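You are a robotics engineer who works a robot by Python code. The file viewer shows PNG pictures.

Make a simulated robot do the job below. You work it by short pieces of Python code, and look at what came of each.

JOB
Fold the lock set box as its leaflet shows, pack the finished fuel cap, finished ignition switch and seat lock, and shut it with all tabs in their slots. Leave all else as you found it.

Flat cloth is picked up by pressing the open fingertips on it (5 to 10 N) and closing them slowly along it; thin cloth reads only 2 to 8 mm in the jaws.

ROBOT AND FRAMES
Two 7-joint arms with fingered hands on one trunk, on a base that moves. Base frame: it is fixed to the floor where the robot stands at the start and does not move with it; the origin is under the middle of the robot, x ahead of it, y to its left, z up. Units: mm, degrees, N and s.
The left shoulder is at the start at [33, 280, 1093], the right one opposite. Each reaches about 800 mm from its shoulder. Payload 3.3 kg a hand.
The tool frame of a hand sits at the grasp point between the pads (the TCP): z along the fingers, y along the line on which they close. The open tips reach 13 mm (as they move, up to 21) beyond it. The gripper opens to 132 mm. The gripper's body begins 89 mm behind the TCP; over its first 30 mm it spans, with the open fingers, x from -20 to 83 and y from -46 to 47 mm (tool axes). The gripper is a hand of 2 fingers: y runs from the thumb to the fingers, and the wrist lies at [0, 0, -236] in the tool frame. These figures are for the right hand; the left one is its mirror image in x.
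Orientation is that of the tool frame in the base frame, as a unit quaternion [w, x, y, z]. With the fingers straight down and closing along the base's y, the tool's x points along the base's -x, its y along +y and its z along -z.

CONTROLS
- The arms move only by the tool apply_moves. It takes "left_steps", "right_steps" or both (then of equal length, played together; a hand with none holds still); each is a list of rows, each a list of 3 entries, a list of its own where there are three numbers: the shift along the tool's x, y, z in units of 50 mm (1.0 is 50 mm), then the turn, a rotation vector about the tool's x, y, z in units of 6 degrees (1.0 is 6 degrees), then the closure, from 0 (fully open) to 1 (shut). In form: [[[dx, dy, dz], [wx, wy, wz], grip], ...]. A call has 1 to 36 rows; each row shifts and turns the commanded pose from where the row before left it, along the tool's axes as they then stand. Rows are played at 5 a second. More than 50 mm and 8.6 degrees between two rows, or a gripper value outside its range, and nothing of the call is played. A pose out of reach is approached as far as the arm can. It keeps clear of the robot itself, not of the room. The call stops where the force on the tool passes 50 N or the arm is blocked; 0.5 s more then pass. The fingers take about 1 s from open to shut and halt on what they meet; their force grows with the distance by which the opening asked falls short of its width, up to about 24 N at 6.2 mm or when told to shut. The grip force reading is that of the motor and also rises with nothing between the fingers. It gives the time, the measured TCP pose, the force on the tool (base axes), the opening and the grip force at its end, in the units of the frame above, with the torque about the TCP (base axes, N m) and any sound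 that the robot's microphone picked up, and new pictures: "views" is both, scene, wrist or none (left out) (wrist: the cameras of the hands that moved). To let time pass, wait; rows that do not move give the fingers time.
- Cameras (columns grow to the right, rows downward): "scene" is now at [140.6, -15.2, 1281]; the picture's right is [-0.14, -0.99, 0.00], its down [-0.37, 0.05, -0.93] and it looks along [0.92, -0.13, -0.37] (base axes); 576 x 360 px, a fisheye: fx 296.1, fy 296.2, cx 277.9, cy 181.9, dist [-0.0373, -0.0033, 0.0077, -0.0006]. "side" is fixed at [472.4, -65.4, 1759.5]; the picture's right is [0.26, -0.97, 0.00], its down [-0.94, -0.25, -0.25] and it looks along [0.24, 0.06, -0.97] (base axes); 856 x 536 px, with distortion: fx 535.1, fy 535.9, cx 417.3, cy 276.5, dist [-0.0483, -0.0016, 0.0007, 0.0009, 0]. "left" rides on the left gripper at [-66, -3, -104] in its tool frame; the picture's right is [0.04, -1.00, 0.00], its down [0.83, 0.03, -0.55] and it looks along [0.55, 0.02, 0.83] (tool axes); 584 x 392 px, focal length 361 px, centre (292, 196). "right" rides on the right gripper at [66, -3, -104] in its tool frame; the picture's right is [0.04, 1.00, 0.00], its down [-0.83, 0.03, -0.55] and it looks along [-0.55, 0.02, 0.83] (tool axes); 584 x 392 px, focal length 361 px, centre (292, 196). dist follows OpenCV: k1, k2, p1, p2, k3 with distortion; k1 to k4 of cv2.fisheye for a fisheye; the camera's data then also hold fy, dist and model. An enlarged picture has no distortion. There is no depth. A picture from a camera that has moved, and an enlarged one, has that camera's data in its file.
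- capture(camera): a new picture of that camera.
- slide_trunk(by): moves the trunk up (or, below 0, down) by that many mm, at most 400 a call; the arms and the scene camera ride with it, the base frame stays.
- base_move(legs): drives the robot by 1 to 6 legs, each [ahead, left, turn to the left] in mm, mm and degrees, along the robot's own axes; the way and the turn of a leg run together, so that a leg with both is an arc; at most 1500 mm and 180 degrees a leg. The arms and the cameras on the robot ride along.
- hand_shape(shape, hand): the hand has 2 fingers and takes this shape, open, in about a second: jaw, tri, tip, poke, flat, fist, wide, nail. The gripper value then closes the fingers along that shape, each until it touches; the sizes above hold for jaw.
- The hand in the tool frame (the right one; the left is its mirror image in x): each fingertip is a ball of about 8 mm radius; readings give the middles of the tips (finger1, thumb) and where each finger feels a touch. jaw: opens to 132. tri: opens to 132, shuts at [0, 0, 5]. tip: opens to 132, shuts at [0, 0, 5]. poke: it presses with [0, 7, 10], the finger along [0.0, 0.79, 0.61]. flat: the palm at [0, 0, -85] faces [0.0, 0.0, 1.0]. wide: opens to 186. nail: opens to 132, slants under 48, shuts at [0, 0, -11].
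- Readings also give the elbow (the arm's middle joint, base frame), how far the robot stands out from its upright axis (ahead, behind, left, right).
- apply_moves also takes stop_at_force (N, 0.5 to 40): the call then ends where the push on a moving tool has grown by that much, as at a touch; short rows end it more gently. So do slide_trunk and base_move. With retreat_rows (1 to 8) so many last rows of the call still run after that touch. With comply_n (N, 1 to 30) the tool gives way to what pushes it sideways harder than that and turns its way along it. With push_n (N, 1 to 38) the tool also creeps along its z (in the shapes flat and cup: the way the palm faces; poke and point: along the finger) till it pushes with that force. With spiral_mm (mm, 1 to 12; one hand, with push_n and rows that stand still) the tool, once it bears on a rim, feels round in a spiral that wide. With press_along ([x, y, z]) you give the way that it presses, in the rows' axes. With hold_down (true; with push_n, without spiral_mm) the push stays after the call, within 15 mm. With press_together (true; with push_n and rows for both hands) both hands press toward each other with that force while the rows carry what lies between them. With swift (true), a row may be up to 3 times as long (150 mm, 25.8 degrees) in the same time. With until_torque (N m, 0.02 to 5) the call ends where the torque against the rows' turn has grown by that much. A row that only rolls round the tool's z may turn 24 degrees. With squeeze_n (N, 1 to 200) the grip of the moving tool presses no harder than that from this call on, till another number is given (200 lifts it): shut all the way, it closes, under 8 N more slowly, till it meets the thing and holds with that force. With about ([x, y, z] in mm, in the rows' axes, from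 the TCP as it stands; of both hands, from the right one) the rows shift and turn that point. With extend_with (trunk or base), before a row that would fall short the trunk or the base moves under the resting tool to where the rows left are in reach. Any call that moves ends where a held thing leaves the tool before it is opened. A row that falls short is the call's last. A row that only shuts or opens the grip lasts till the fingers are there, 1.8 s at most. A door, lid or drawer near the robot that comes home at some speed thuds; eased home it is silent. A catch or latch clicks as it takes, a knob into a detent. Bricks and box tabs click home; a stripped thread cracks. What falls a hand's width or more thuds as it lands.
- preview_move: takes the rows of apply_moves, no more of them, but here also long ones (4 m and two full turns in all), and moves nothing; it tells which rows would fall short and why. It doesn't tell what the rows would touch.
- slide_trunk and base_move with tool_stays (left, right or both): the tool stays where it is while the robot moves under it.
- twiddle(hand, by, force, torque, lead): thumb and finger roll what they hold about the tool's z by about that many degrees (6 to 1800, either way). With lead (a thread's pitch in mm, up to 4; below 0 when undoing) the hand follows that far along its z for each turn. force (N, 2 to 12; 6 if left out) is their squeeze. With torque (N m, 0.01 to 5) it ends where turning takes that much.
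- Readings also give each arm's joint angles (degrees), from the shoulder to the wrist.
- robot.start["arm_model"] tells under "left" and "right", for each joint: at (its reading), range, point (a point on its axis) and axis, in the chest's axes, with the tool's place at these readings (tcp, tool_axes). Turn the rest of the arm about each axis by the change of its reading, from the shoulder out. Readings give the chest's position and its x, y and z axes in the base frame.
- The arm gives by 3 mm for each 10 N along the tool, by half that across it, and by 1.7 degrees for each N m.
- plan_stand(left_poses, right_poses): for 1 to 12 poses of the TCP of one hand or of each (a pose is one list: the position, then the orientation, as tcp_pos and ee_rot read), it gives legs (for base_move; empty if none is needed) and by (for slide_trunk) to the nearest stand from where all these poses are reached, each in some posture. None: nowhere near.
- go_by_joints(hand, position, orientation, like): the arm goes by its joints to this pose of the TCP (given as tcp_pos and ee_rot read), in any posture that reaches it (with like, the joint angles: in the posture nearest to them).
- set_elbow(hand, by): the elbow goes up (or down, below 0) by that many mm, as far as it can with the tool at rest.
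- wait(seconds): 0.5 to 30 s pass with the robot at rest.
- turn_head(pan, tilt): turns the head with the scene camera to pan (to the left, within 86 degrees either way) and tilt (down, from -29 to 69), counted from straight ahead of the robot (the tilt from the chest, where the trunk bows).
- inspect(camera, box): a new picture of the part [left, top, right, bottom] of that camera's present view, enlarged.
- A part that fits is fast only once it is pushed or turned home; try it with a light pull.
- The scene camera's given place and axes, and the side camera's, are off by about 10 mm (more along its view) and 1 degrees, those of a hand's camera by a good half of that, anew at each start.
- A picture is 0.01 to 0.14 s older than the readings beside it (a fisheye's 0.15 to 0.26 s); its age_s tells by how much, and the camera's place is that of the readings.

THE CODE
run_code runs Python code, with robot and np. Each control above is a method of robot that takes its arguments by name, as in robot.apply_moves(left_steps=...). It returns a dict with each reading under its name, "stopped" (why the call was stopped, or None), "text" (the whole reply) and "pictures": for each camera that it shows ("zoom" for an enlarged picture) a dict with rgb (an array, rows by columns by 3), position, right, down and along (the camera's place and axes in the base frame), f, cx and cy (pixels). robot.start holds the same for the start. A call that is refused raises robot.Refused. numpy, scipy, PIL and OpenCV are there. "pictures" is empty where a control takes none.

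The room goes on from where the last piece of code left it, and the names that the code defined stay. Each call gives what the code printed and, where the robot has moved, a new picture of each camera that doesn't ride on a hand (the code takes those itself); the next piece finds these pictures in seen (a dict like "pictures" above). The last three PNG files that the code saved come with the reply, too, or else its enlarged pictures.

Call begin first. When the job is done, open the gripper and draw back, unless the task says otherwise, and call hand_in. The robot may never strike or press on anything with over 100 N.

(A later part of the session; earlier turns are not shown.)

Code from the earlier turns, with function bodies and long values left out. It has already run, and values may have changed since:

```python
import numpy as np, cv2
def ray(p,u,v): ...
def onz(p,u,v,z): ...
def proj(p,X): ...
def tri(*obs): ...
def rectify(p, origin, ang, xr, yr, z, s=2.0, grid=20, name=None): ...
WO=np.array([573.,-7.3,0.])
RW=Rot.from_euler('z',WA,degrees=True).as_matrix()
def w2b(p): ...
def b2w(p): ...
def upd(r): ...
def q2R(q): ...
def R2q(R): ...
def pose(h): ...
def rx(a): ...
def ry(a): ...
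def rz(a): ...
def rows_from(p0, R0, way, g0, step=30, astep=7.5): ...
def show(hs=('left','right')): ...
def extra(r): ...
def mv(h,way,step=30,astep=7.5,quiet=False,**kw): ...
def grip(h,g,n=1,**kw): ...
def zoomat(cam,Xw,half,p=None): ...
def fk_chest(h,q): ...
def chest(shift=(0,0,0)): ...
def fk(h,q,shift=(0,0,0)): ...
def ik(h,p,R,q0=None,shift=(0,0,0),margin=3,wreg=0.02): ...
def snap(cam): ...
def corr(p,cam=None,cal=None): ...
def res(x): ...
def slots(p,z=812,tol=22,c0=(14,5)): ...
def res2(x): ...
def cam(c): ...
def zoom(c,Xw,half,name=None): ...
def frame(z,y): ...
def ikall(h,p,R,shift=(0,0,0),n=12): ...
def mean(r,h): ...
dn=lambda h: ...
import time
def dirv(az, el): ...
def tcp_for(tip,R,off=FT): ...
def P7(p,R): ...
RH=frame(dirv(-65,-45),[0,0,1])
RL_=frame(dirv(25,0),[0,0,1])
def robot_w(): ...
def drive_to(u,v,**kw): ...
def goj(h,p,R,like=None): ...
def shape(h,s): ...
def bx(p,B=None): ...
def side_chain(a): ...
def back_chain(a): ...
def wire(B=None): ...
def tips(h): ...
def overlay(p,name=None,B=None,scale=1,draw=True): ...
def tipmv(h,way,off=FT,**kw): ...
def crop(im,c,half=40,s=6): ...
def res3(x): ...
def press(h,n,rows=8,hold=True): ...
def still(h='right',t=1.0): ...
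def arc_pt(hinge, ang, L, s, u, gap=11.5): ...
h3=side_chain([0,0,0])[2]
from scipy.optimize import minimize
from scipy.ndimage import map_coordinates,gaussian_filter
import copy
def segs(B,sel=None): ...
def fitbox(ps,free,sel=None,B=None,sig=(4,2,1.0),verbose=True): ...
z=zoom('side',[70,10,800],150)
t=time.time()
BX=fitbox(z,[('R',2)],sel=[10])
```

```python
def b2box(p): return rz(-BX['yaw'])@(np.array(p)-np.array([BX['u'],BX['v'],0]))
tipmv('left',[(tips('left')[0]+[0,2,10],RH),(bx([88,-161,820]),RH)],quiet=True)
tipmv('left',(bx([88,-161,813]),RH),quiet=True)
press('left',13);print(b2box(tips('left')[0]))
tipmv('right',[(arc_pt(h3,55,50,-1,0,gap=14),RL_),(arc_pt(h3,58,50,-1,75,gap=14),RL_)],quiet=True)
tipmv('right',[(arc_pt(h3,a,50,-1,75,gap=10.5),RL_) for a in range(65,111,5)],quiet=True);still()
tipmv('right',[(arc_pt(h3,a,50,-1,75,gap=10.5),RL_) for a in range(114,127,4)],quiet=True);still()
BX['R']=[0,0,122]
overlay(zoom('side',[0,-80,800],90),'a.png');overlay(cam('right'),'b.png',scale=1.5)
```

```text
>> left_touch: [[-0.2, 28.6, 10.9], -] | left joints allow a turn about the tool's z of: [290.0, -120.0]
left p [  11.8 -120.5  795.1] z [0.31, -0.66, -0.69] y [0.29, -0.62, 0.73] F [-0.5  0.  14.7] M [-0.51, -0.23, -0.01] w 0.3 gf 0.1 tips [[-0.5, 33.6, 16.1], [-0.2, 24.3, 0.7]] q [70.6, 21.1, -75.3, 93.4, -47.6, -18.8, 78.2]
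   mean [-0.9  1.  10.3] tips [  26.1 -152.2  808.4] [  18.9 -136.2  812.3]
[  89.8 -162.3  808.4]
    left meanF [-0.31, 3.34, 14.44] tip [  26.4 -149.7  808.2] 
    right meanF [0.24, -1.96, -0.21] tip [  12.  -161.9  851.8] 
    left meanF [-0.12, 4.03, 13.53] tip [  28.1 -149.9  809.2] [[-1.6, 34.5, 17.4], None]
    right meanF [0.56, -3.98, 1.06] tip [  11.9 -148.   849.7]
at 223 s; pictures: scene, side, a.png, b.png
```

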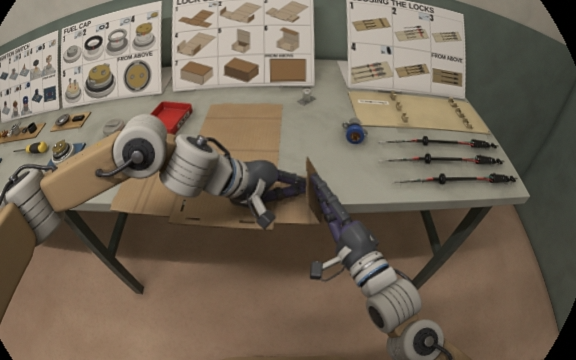

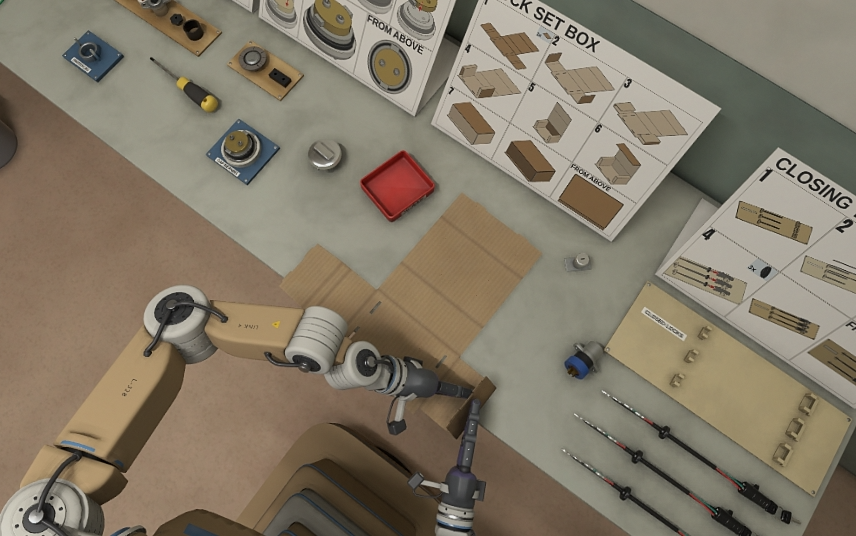

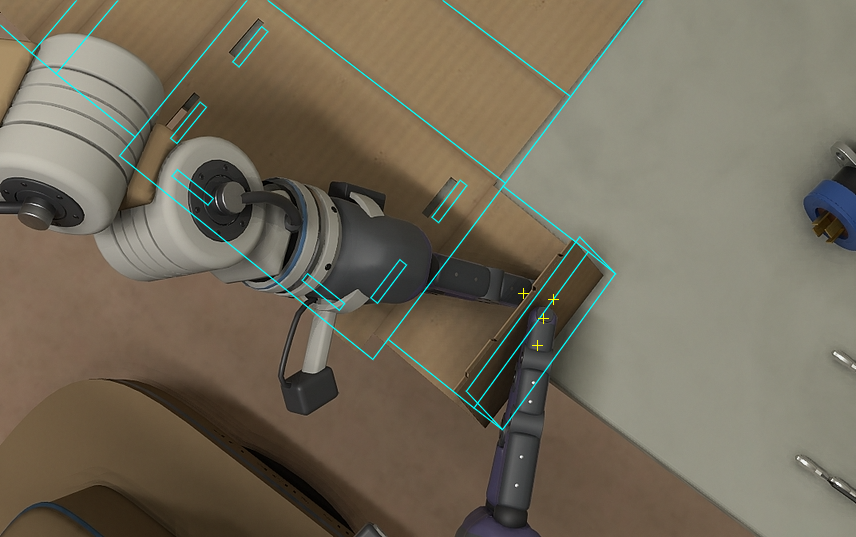

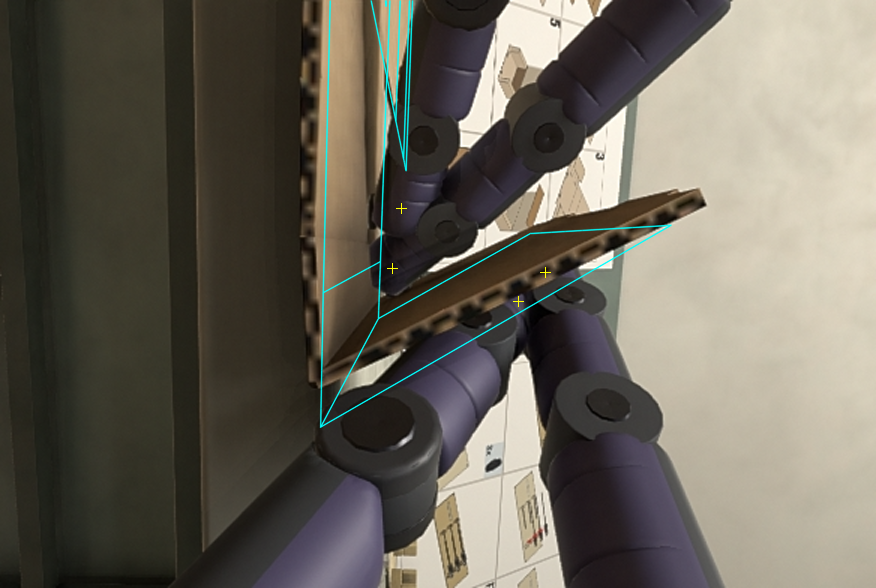

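```python
tipmv('right',[(arc_pt(h3,a,50,-1,75,gap=10.5),RL_) for a in range(110,59,-10)],quiet=True)
tipmv('right',([-85,-205,840],RL_),quiet=True)
tipmv('left',[(tips('left')[0]+[0,8,15],RH),([20,-60,880],RH)],quiet=True)
BX['R']=[0,0,90];BX['v']+=5
z=zoom('side',[70,10,800],150)
BX=fitbox(z,['u','v','yaw'],sel=[0,1,2,3,4,7,8,9,13]);c=cam('right');BX=fitbox([z,c],[('R',2)],sel=[10])
overlay(z,'a.png');overlay(c,'b.png',scale=1.5)
```

```text
fit {'u': -57.5, 'v': 26.9, 'yaw': -4.1, 'R': [0, 0, 90], 'L': [0, 0, 0], 'B': [0, 0, 0]}
fit {'u': -57.5, 'v': 26.9, 'yaw': -4.1, 'R': [0.0, 0.0, 92.0], 'L': [0, 0, 0], 'B': [0, 0, 0]}
at 227 s; pictures: scene, side, a.png, b.png
```

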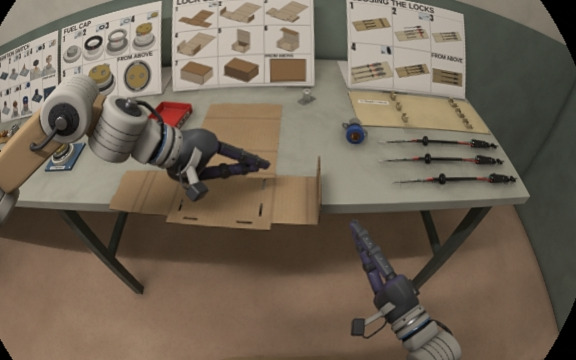

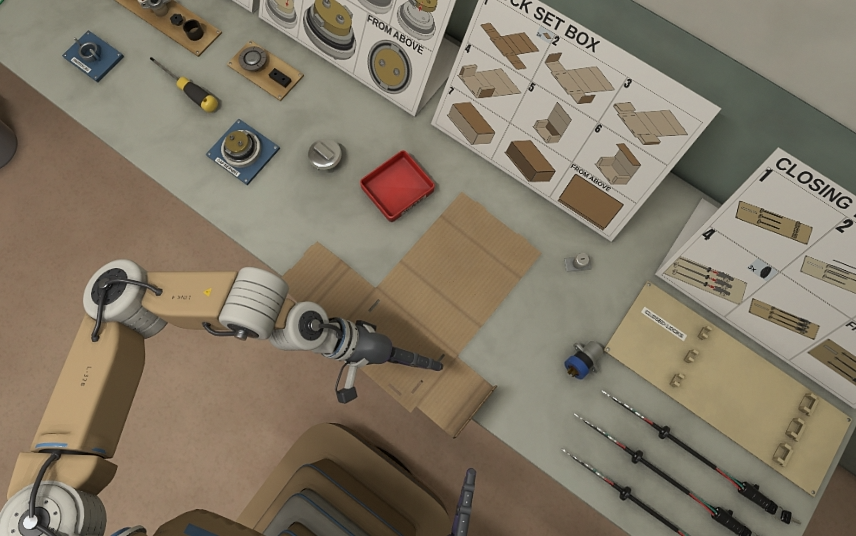

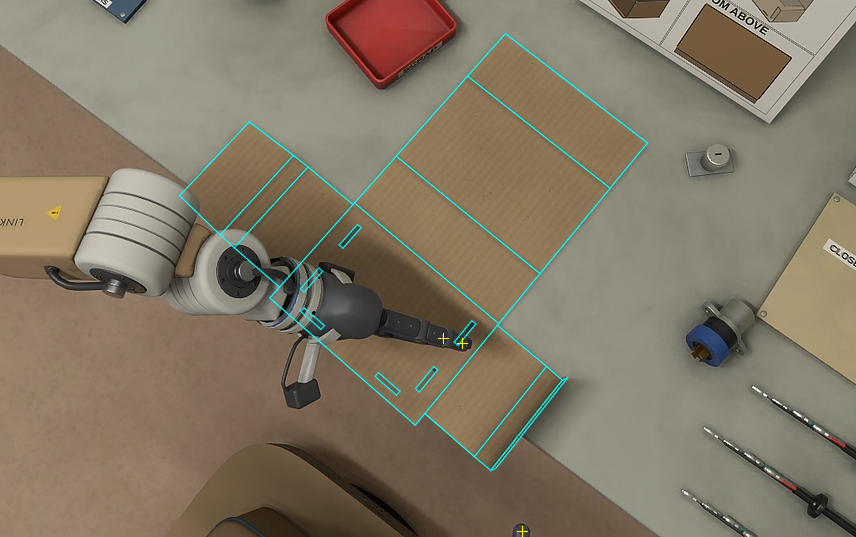

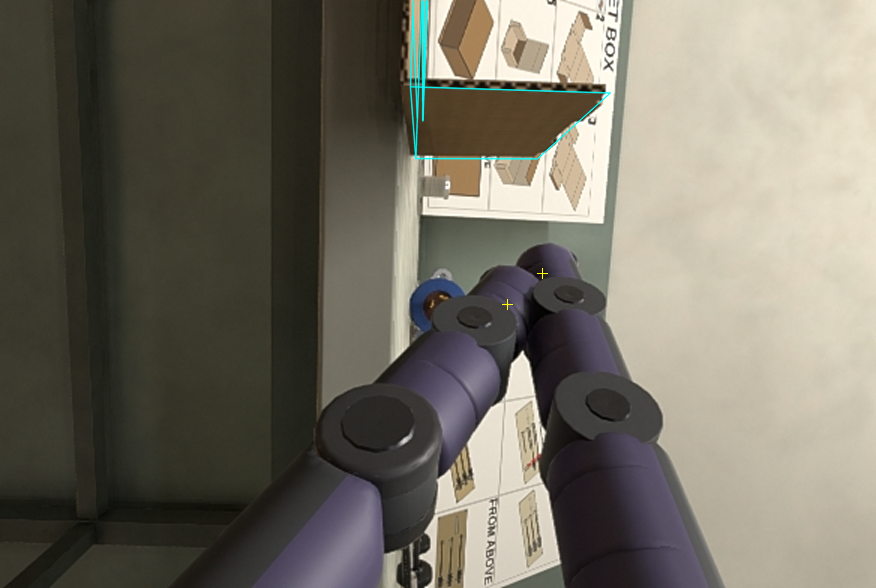

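```python
RHm=frame(dirv(65,-45),[0,0,1]); RLm=frame(dirv(-25,0),[0,0,1])
tipmv('right',([-100,-215,900],RL_),quiet=True)
tipmv('left',([-20,0,920],RH),quiet=True)
drive_to(-520,120)
tipmv('left',([-140,290,900],RLm))
tipmv('right',([-40,60,930],RHm))
drive_to(-460,120)
```

```text
robot [-522.7  119.9   -0.4]
  >> left hand out of reach, approached as far as the arm can: row 5 (row 5: joint 4 at its end (1 is at the shoulder); short by 10.0 mm and 6.0 degrees) | left joints allow a turn about the tool's z of: [230.0, -100.0]
left p [-126.3  272.3  887.1] z [0.68, -0.63, -0.37] y [0.22, -0.3, 0.93] F [-0.   0.1 -0.3] M [0.03, 0.01, 0.03] w 0.3 gf 0.1 tips [[-0.3, 33.9, 17.2], [0.3, 23.9, 1.5]] q [47.4, 72.2, -71.3, 144.0, -4.1, -32.1, 64.8]
   tips [-107.4  250.9  912.2] [-119.8  264.3  908.7]
  >> right hand out of reach, approached as far as the arm can: row 2 (row 2: joint 4 at its end (1 is at the shoulder); short by 8.0 mm and 4.0 degrees) | right joints allow a turn about the tool's z of: [160.0, -180.0]
right p [-155.7   -5.5  874.8] z [0.84, 0.53, -0.14] y [0.1, 0.11, 0.99] F [ 0.6 -0.3  0.4] M [-0.07, 0.01, 0.01] w 0.1 gf 0.2 tips [[0.1, 31.5, 17.6], [-0.1, 20.5, 2.4]] q [-17.4, 28.5, -24.7, 143.8, -0.2, -29.8, 12.7]
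   tips [-137.9    7.2  903.5] [-151.6   -2.1  894.8]
robot [-463.4  122.1   -0.2]
at 235 s; pictures: scene, side
```

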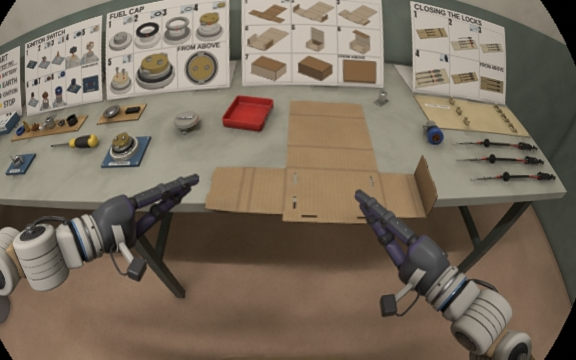

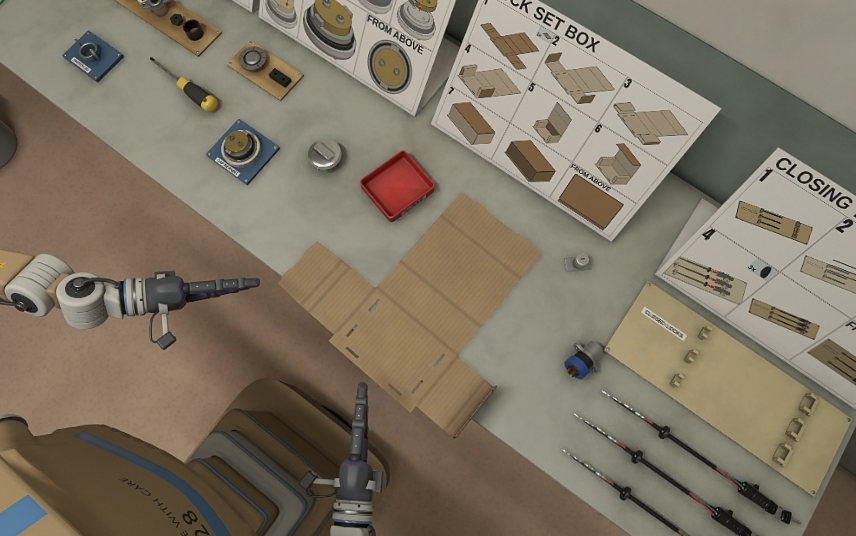

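```python
r=robot.preview_move(left_steps=rows_from(*pose('left'),[(tcp_for([-70,280,830],RLm),RLm,0)],0));print(r['text'])
r=robot.preview_move(right_steps=rows_from(*pose('right'),[(tcp_for([20,110,890],RHm),RHm,0)],0));print(r['text'])
tipmv('left',([-70,280,830],RLm))
tipmv('right',([20,110,890],RHm))
```

```text
every row is in reach
left fingertips at the last pose, as now bent (base frame): [[608.0, 278.0, 831.0], [597.0, 289.0, 821.0]]
every row is in reach
right fingertips at the last pose, as now bent (base frame): [[630.0, 88.0, 890.0], [617.0, 75.0, 892.0]]
  >> left joints allow a turn about the tool's z of: [190.0, -150.0]
left p [-87.1 286.5 796.8] z [0.91, -0.42, -0.0] y [-0.0, -0.0, 1.0] F [-0.2 -0.3  0.1] M [0.0, -0.01, 0.01] w 0.3 gf 0.1 tips [[-0.3, 33.9, 17.2], [0.3, 23.9, 1.5]] q [5.5, 46.9, -76.4, 121.3, 54.4, -1.2, 18.3]
   tips [-71.6 278.9 830.7] [-85.6 286.1 820.7]
  >> right joints allow a turn about the tool's z of: [90.0, -270.0]
right p [  1.9  77.5 880.8] z [0.3, 0.64, -0.71] y [0.3, 0.64, 0.71] F [-0.4  0.6 -0.5] M [-0.0, 0.01, -0.03] w 0.1 gf 0.1 tips [[0.1, 31.5, 17.6], [-0.1, 20.5, 2.4]] q [72.1, 27.9, -53.7, 103.5, -73.0, -14.3, 85.9]
   tips [ 16.5 109.1 890.6] [  8.8  92.2 893.6]
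at 238 s; pictures: scene, side
```

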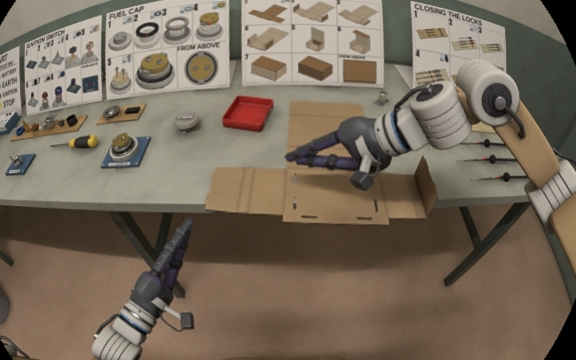

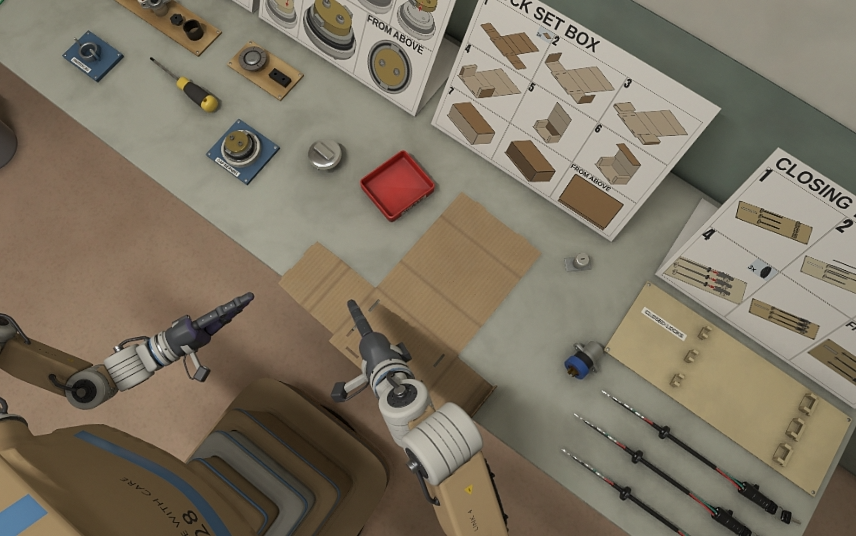

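```python
tipmv('right',[(bx([95,150,835]),RHm),(bx([95,150,814]),RHm)],quiet=True)
press('right',5,hold=False)
p,R_=pose('right')
mv('right',(p+[-24,-8,0],R_,0),step=5,push_n=5,press_along=dn('right'))
tipmv('right',(tips('right')[0]+[0,-5,25],RHm),quiet=True)
z=zoom('side',[70,10,800],150);BX['u']-=6;BX['v']-=12;BX['yaw']+=3
BX=fitbox(z,['u','v','yaw'],sel=[0,1,2,3,4,5,6,13],sig=(8,4,2,1));overlay(z,'a.png')
```

```text
>> right joints allow a turn about the tool's z of: [130.0, -290.0]
right p [ 35.9 137.7 796.9] z [0.3, 0.65, -0.7] y [0.3, 0.63, 0.72] F [-0.1 -1.1  4.9] M [0.11, -0.07, -0.07] w 0.1 gf 0.1 tips [[-0.4, 33.3, 16.8], [0.1, 22.2, 1.7]] q [65.3, 16.9, -61.0, 83.9, -57.8, -19.1, 67.9]
   mean [-0.1 -0.6  2.9] tips [ 51.2 169.6 809. ] [ 42.9 152.9 811.6]
  >> right joints allow a turn about the tool's z of: [110.0, -280.0]
right p [ 12.4 129.5 796.2] z [0.3, 0.65, -0.7] y [0.3, 0.63, 0.71] F [1.2 0.  4.8] M [0.17, -0.03, -0.02] w 0.1 gf 0.0 tips [[-0.4, 33.3, 16.8], [0.1, 22.2, 1.7]] q [62.8, 20.1, -60.3, 92.3, -58.9, -22.0, 71.6]
fit {'u': -68.2, 'v': 11.4, 'yaw': 0.7, 'R': [0.0, 0.0, 92.0], 'L': [0, 0, 0], 'B': [0, 0, 0]}
at 244 s; pictures: scene, side, a.png
```

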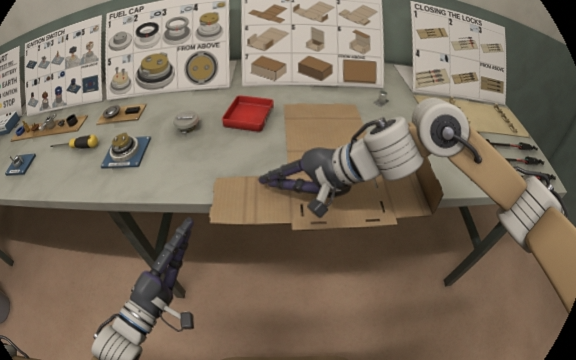

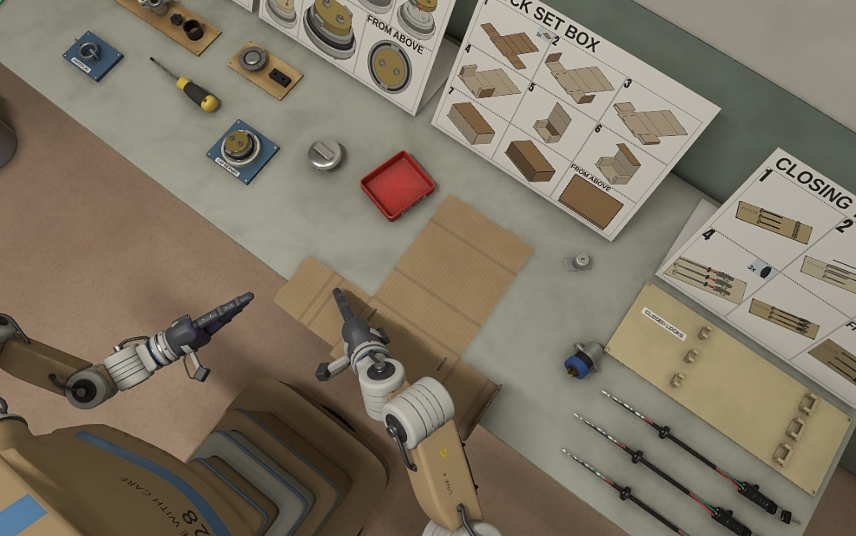

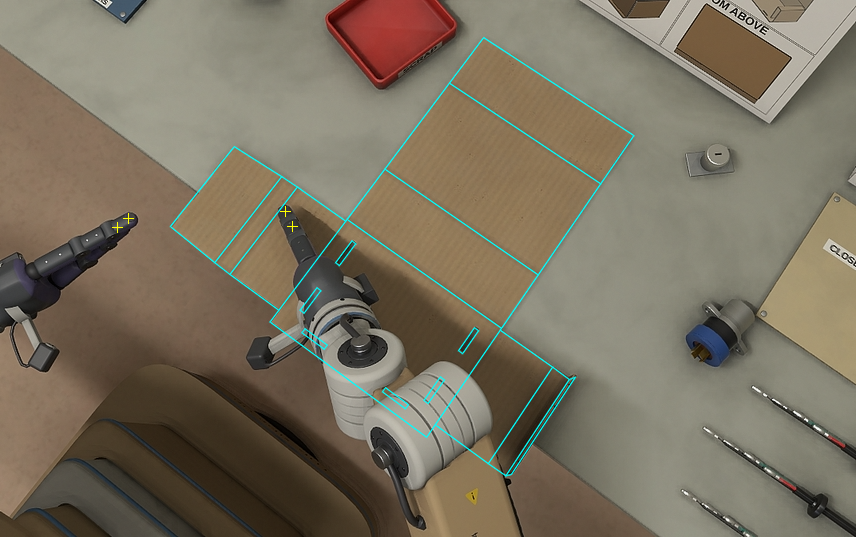

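```python
tipmv('right',[(bx([85,166,825]),RHm),(bx([85,166,813]),RHm)],quiet=True)
press('right',14);print(b2box(tips('right')[0]))
tipmv('left',[(arc_pt(h3,-8,45,1,0),RLm),(arc_pt(h3,-8,45,1,38),RLm)],step=15)
tipmv('left',[(arc_pt(h3,a,47,1,38,gap=10.5),RLm) for a in range(-4,85,6)],quiet=True)
still(t=0.5)
tipmv('left',[(arc_pt(h3,a,50,1,38,gap=14),RLm) for a in (65,45)],quiet=True)
BX['L']=[0,0,55]
z=zoom('side',[70,10,800],150)
BX=fitbox(z,['u','v','yaw'],sel=[0,1,2,3,13]);c=cam('left');BX=fitbox([z,c],[('L',2)],sel=[4])
overlay(z,'a.png');overlay(c,'b.png',scale=1.5)
```

```text
>> right joints allow a turn about the tool's z of: [120.0, -290.0]
right p [ -0.4 145.9 794.8] z [0.29, 0.66, -0.69] y [0.29, 0.63, 0.72] F [-2.5 -1.9 12.7] M [0.35, -0.19, 0.0] w 0.1 gf 0.1 tips [[0.8, 35.9, 16.8], [0.4, 23.6, 1.7]] q [61.6, 18.4, -60.7, 93.4, -58.3, -23.9, 72.3]
   mean [-1.8 -1.6 10.1] tips [ 14.3 179.9 809. ] [  6.6 162.  810.6]
[ 84.6 167.5 809. ]
  >> left joints allow a turn about the tool's z of: [200.0, -160.0]
left p [-47.2 241.2 753.2] z [0.91, -0.42, -0.0] y [-0.0, -0.0, 1.0] F [ 0.3 -0.5 -0.2] M [0.01, -0.01, -0.01] w 0.3 gf 0.1 tips [[-0.3, 33.9, 17.2], [0.3, 23.9, 1.5]] q [9.7, 33.7, -74.0, 103.9, 49.5, -0.2, 22.3]
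   tips [-31.7 233.6 787.1] [-45.7 240.8 777.1]
    left meanF [-0.06, 1.02, -0.72] tip [-32.7 211.1 847. ] 
    right meanF [0.25, 0.18, 13.95] tip [ 13.9 178.7 807.6] [[0.2, 29.0, 11.9], None]
fit {'u': -67.6, 'v': 11.8, 'yaw': 0.9, 'R': [0.0, 0.0, 92.0], 'L': [0, 0, 55], 'B': [0, 0, 0]}
fit {'u': -67.6, 'v': 11.8, 'yaw': 0.9, 'R': [0.0, 0.0, 92.0], 'L': [0.0, 0.0, 43.4], 'B': [0, 0, 0]}
at 254 s; pictures: scene, side, a.png, b.png
```

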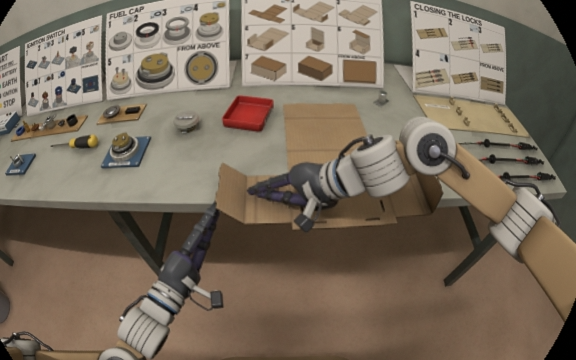

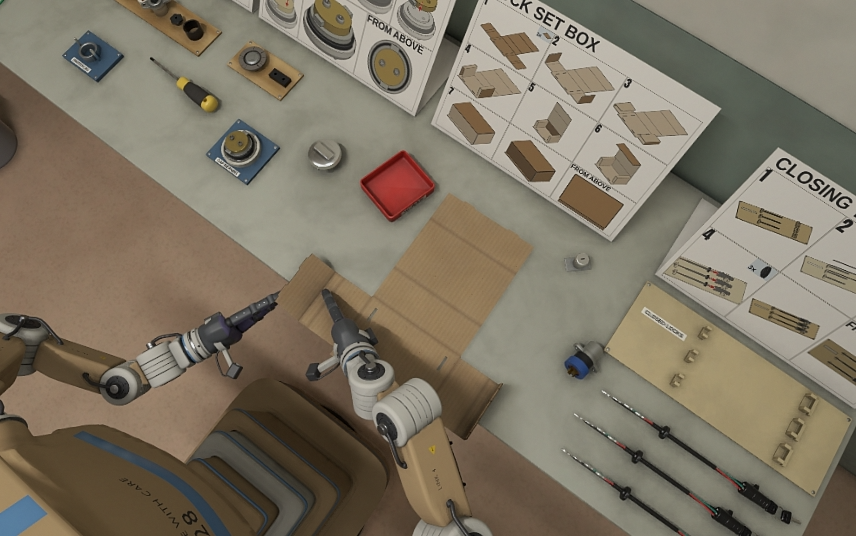

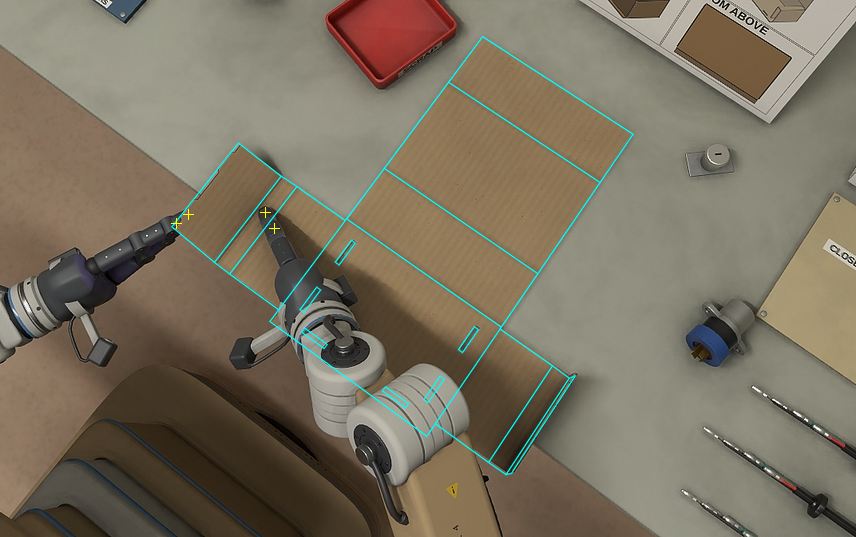

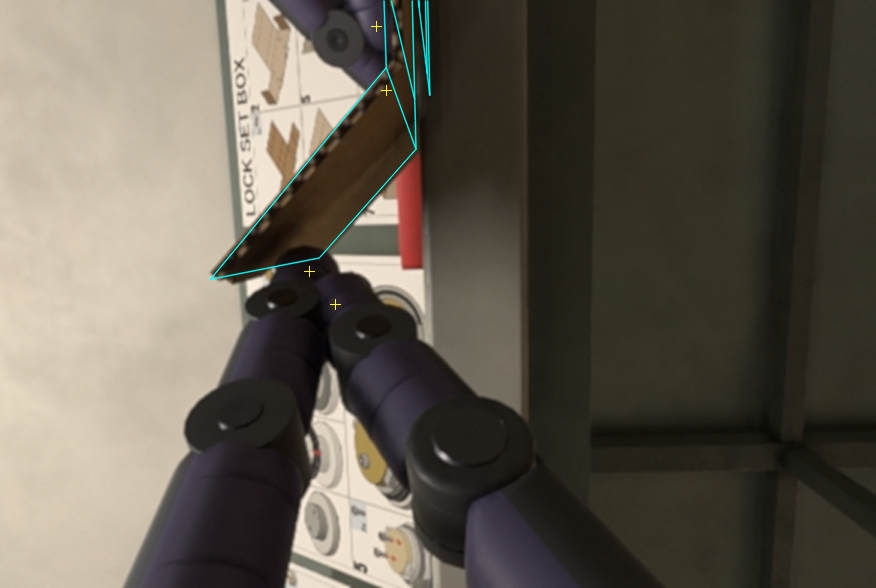

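```python
def RLs(s,roll=0,yaw=25,el=0): # lifter frame for side s; roll>0 leans the finger side inward
    return frame(dirv(-s*yaw+BX['yaw'],el),[0,-s*np.sin(np.radians(roll)),np.cos(np.radians(roll))])
tipmv('right',[(tips('right')[0]+[0,-2,10],RHm),(bx([85,161,820]),RHm)],quiet=True)
tipmv('right',(bx([85,161,813]),RHm),quiet=True)
press('right',14);print(b2box(tips('right')[0]))
tipmv('left',(arc_pt(h3,52,50,1,42,gap=12),RLs(1)),quiet=True)
tipmv('left',[(arc_pt(h3,a,50,1,min(65,42+(a-56)*1.0),gap=10.5),RLs(1,max(0,a-90))) for a in range(56,129,6)],quiet=True)
still(t=0.5)
BX['L']=[0,0,122];c=cam('left')
tipmv('left',[(arc_pt(h3,a,50,1,60,gap=10.5),RLs(1,max(0,a-90))) for a in range(115,69,-15)],quiet=True)
overlay(c,'c.png',scale=1.5)
tipmv('left',([-85,225,840],RLs(1)),quiet=True)
tipmv('right',[(tips('right')[0]+[0,-8,15],RHm),([20,110,880],RHm)],quiet=True)
BX['L']=[0,0,90]
z=zoom('side',[70,10,800],150)
BX=fitbox(z,['u','v','yaw'],sel=[0,1,2,3,13],sig=(6,3,1));c=cam('left');BX=fitbox([z,c],[('L',2)],sel=[4])
overlay(z,'a.png');overlay(c,'b.png',scale=1.5)
```

```text
>> right joints allow a turn about the tool's z of: [110.0, -290.0]
right p [  0.2 143.2 796.8] z [0.3, 0.65, -0.7] y [0.29, 0.63, 0.72] F [-1.9 -3.1 13.1] M [0.26, -0.15, 0.02] w 0.1 gf 0.0 tips [[-0.6, 34.5, 16.0], [-0.5, 23.5, 2.5]] q [61.8, 18.6, -60.4, 94.1, -59.1, -24.8, 73.1]
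   mean [-1.8 -2.6 10.9] tips [ 15.8 175.1 810.4] [  8.3 159.4 811.9]
[ 85.8 162.  810.4]
    left meanF [0.47, 1.74, 1.18] tip [ -5.3 171.2 850. ] 
    right meanF [-2.64, -4.34, 14.29] tip [ 15.5 175.6 810.4] 
fit {'u': -65.8, 'v': 9.3, 'yaw': 1.2, 'R': [0.0, 0.0, 92.0], 'L': [0, 0, 90], 'B': [0, 0, 0]}
fit {'u': -65.8, 'v': 9.3, 'yaw': 1.2, 'R': [0.0, 0.0, 92.0], 'L': [0.0, 0.0, 99.9], 'B': [0, 0, 0]}
at 266 s; pictures: scene, side, c.png, a.png, b.png
```

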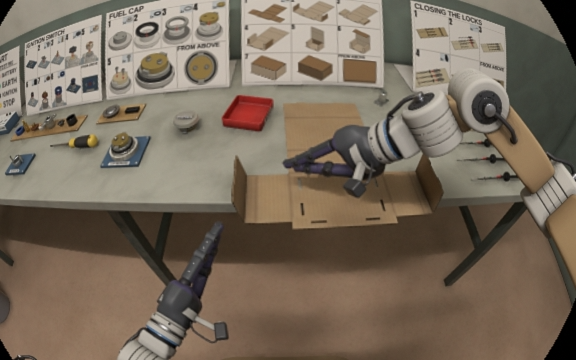

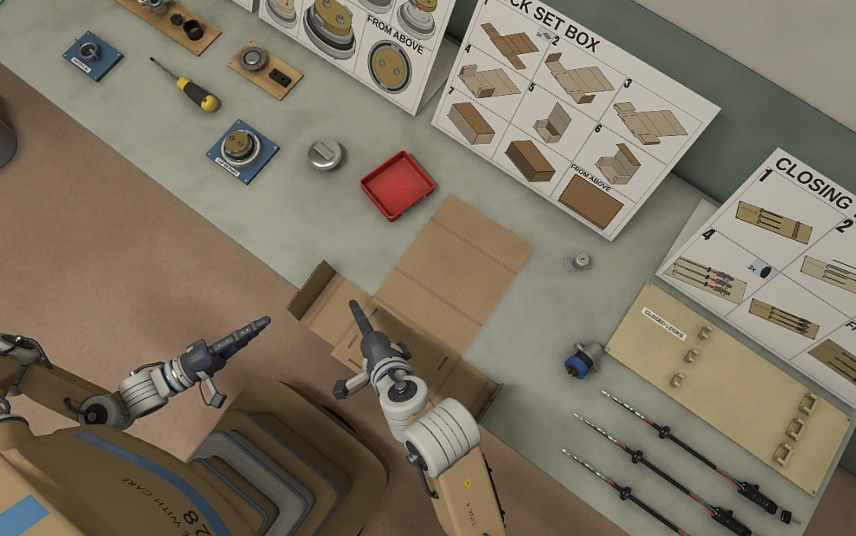

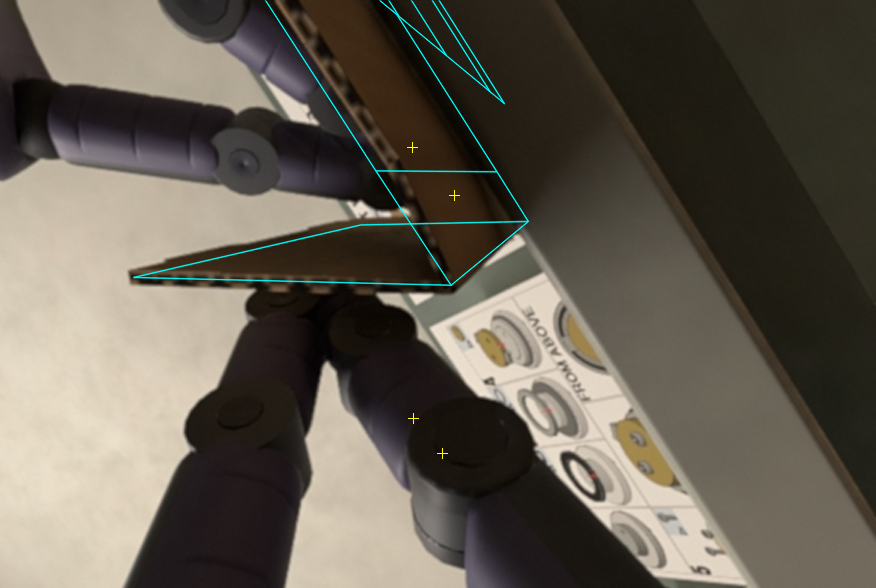

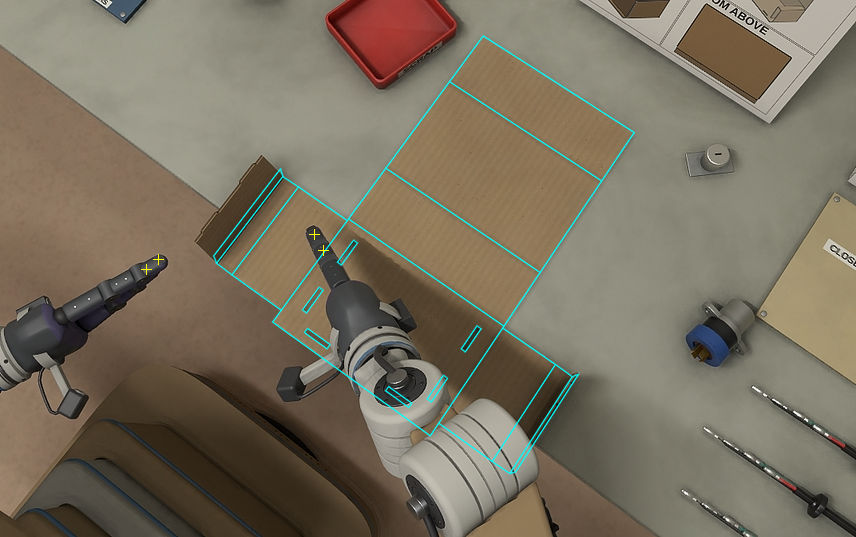

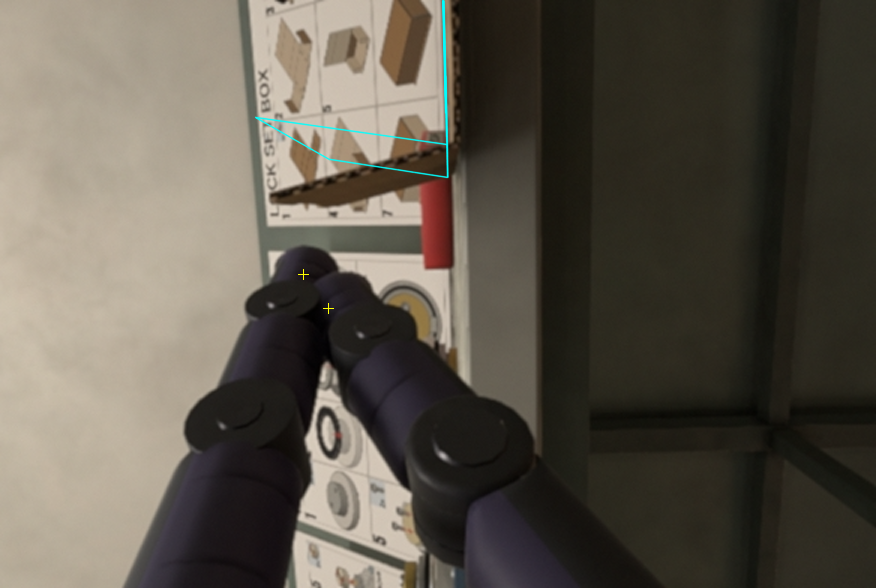

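```python
def scanfit(ps,key,vals,sel):
    # coarse scan of one angle, then refine
    best=None
    G=[]
    for p in ps:
        im=np.log(p['rgb'].astype(float)+20);ch=[im.mean(2),2*(im[...,0]-im[...,2])];sg=2.5
        G.append([(gaussian_filter(c,sg,order=(0,1))*sg,gaussian_filter(c,sg,order=(1,0))*sg) for c in ch])
    sc=[]
    for a in vals:
        B=copy.deepcopy(BX);B[key[0]][key[1]]=float(a);P=[];D=[]
        for s0,s1 in segs(B,sel):
            n=max(2,int(round(np.linalg.norm(s0-s1)/3)));t=(np.arange(n)+.5)/n;P.append(s0+t[:,None]*(s1-s0));D.append(np.tile((s1-s0)/np.linalg.norm(s1-s0),(n,1)))
        P=np.vstack(P)@RW.T+WO;D=np.vstack(D)@RW.T;tot=0
        for p,g in zip(ps,G):
            uv=proj(p,P);d=proj(p,P+D)-uv;d/=np.linalg.norm(d,axis=1)[:,None]+1e-9;val=0
            for gx,gy in g: val=val+(map_coordinates(gx,uv.T[::-1],order=1)*-d[:,1]+map_coordinates(gy,uv.T[::-1],order=1)*d[:,0])**2
            val=np.sqrt(val);tot+=np.sum(val/(val+0.08))
        sc.append(tot)
    a=float(vals[int(np.argmax(sc))]);BX[key[0]][key[1]]=a;print('scan',key,a);return a
scanfit([z,c],('L',2),np.arange(50,110),[4])
tipmv('right',[(bx([85,145,840]),RHm),(bx([85,161,820]),RHm)],quiet=True)
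tipmv('right',(bx([85,161,813]),RHm),quiet=True)
press('right',14);print(b2box(tips('right')[0]))
tipmv('left',[(arc_pt(h3,66,50,1,0,gap=13),RLs(1)),(arc_pt(h3,68,50,1,55,gap=13),RLs(1))],quiet=True)
tipmv('left',[(arc_pt(h3,a,50,1,65,gap=10.5),RLs(1,max(0,a-90))) for a in range(74,129,6)],quiet=True)
still(t=1);still(t=1);still(t=2);still(t=2)
tipmv('left',[(arc_pt(h3,a,50,1,60,gap=10.5),RLs(1,max(0,a-90))) for a in range(115,69,-15)],quiet=True)
tipmv('left',([-85,225,840],RLs(1)),quiet=True)
tipmv('right',[(tips('right')[0]+[0,-8,15],RHm),([20,110,880],RHm)],quiet=True)
z=zoom('side',[70,10,800],150)
BX=fitbox(z,['u','v','yaw'],sel=[0,1,2,3,13],sig=(6,3,1));c=cam('left');scanfit([z,c],('L',2),np.arange(50,120),[4])
overlay(z,'a.png');overlay(c,'b.png',scale=1.5)
```

```text
scan ('L', 2) 76.0
  >> right joints allow a turn about the tool's z of: [120.0, -280.0]
right p [  1.4 139.9 795.5] z [0.31, 0.65, -0.69] y [0.29, 0.63, 0.72] F [-2.7 -2.3 13.2] M [0.28, -0.13, 0.04] w 0.1 gf 0.0 tips [[0.5, 34.9, 16.1], [-0.4, 22.6, 2.6]] q [62.1, 19.7, -61.1, 94.8, -57.9, -24.0, 72.9]
   mean [-1.8 -2.  10.8] tips [ 16.  172.5 809.5] [  9.1 155.6 810. ]
[ 85.3 161.4 809.5]
    left meanF [-0.22, 0.82, 0.67] tip [ -5.6 166.7 850.1] 
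    right meanF [-2.15, -1.62, 13.3] tip [ 16.2 172.4 809.6] 
    left meanF [0.06, 1.06, 0.6] tip [ -5.5 166.8 850.1] 
    right meanF [-2.15, -1.62, 13.45] tip [ 16.2 172.4 809.6] 
    left meanF [-0.19, 0.82, 0.9] tip [ -5.5 166.8 850.1] 
    right meanF [-2.13, -1.85, 13.35] tip [ 16.2 172.4 809.6] 
    left meanF [-0.26, 0.77, 1.0] tip [ -5.5 166.8 850.1] 
    right meanF [-1.95, -1.62, 13.36] tip [ 16.2 172.4 809.6] 
fit {'u': -64.7, 'v': 8.0, 'yaw': 1.4, 'R': [0.0, 0.0, 92.0], 'L': [0.0, 0.0, 76.0], 'B': [0, 0, 0]}
scan ('L', 2) 93.0
at 284 s; pictures: scene, side, a.png, b.png
```

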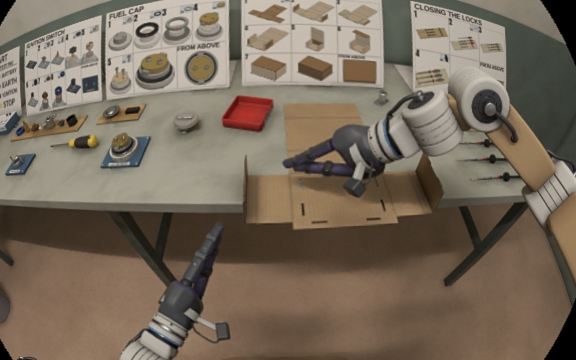

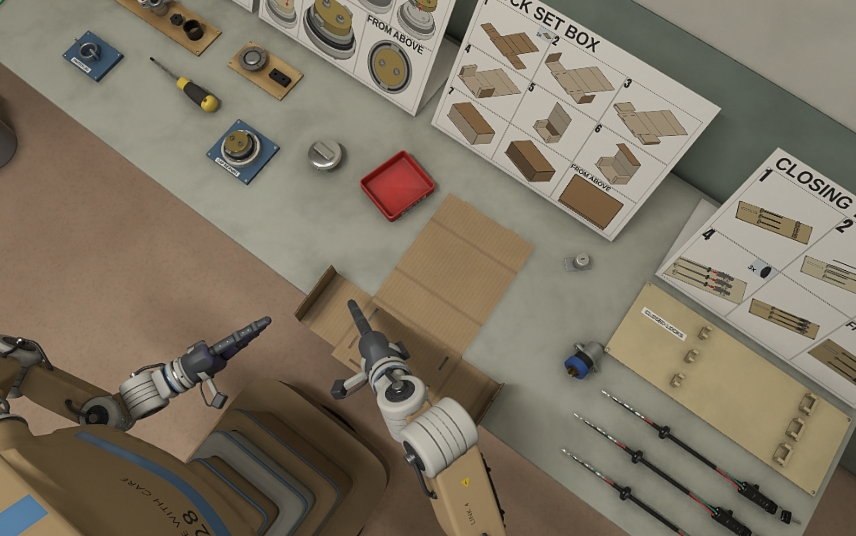

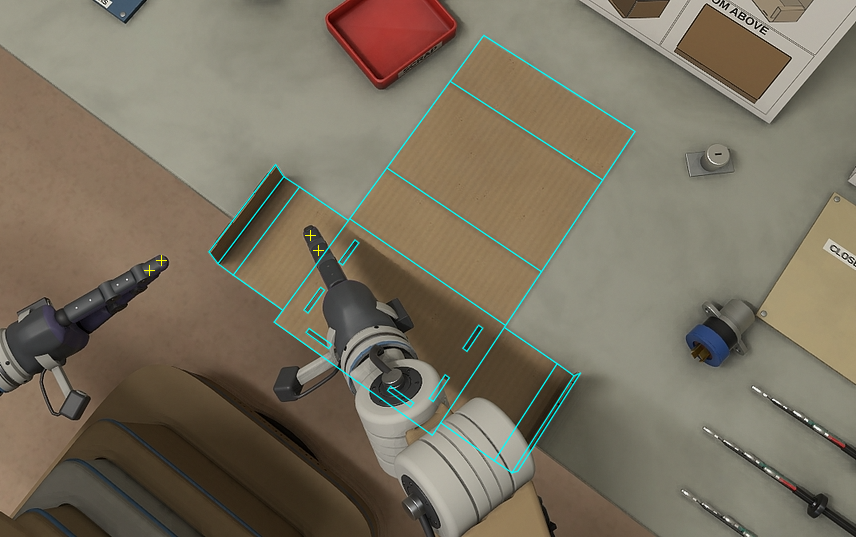

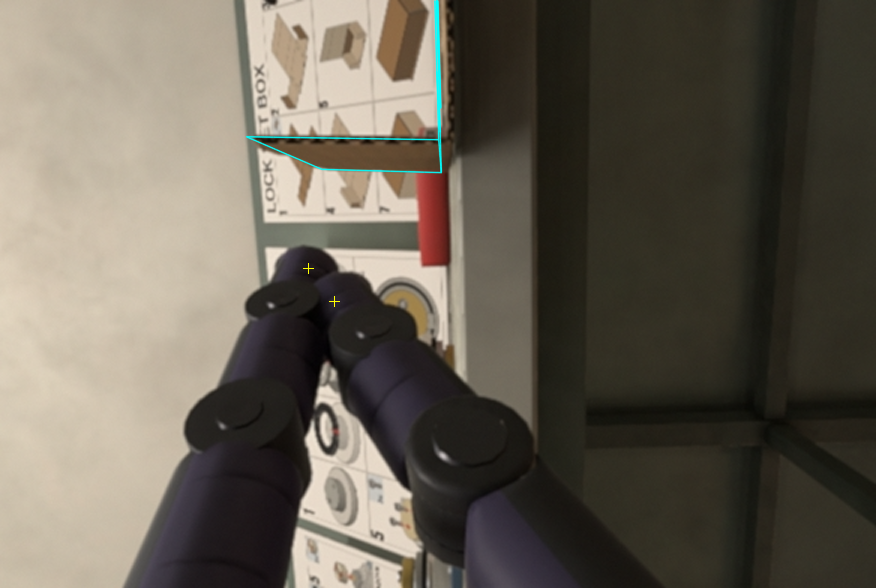

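```python
h2=side_chain([0,0,0])[1]
def ZHs(): pass
tipmv('right',[(bx([68,120,840]),RHm),(bx([68,130,820]),RHm)],quiet=True)
tipmv('right',(bx([68,130,813]),RHm),quiet=True)
press('right',18);print(b2box(tips('right')[0]))
tipmv('left',[(arc_pt(h2,0,16,1,-10,gap=18),RLs(1)),(arc_pt(h2,0,16,1,34,gap=18),RLs(1))],step=15)
tipmv('left',[(arc_pt(h2,a,16,1,34,gap=11),RLs(1)) for a in range(0,46,5)],quiet=True)
still(t=0.5)
BX['L']=[0,45,93];overlay(cam('left'),'a.png',scale=1.5)
tipmv('left',[(arc_pt(h2,a,16,1,34,gap=10),RLs(1)) for a in range(50,76,5)],quiet=True)
still(t=0.5)
BX['L']=[0,75,80];overlay(cam('left'),'b.png',scale=1.5)
```

```text
>> right joints allow a turn about the tool's z of: [110.0, -280.0]
right p [-14.9 106.6 794.7] z [0.31, 0.66, -0.69] y [0.29, 0.63, 0.72] F [-3.2 -2.9 16.2] M [0.33, -0.17, 0.05] w 0.1 gf 0.1 tips [[1.2, 35.0, 15.2], [-0.1, 22.9, 2.3]] q [59.9, 26.4, -60.1, 102.0, -58.5, -22.6, 74.3]
   mean [-2.4 -2.7 13.6] tips [ -1.2 139.1 809.5] [ -7.5 122.5 809.7]
[ 66.7 129.4 809.5]
  >> left joints allow a turn about the tool's z of: [200.0, -180.0]
left p [-51.7 191.3 754.1] z [0.92, -0.4, 0.01] y [-0.0, 0.01, 1.0] F [ 0.3 -0.3  0.5] M [-0.01, 0.01, 0.01] w 0.3 gf 0.1 tips [[0.2, 33.4, 17.6], [0.3, 23.9, 1.5]] q [7.7, 23.3, -72.5, 100.8, 49.4, -1.0, 15.1]
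   tips [-35.6 184.7 787.6] [-50.3 191.1 778. ]
    left meanF [1.2, 0.64, -6.92] tip [-34.  186.2 803.7] 
    right meanF [-2.27, -2.87, 18.51] tip [  2.1 141.  812.6] 
    left meanF [0.46, 5.5, -8.01] tip [-35.5 183.9 812.3] 
    right meanF [-2.81, -4.27, 19.48] tip [  1.6 140.6 815.5] [[-0.4, 30.2, 10.7], None]
at 295 s; pictures: scene, side, a.png, b.png
```

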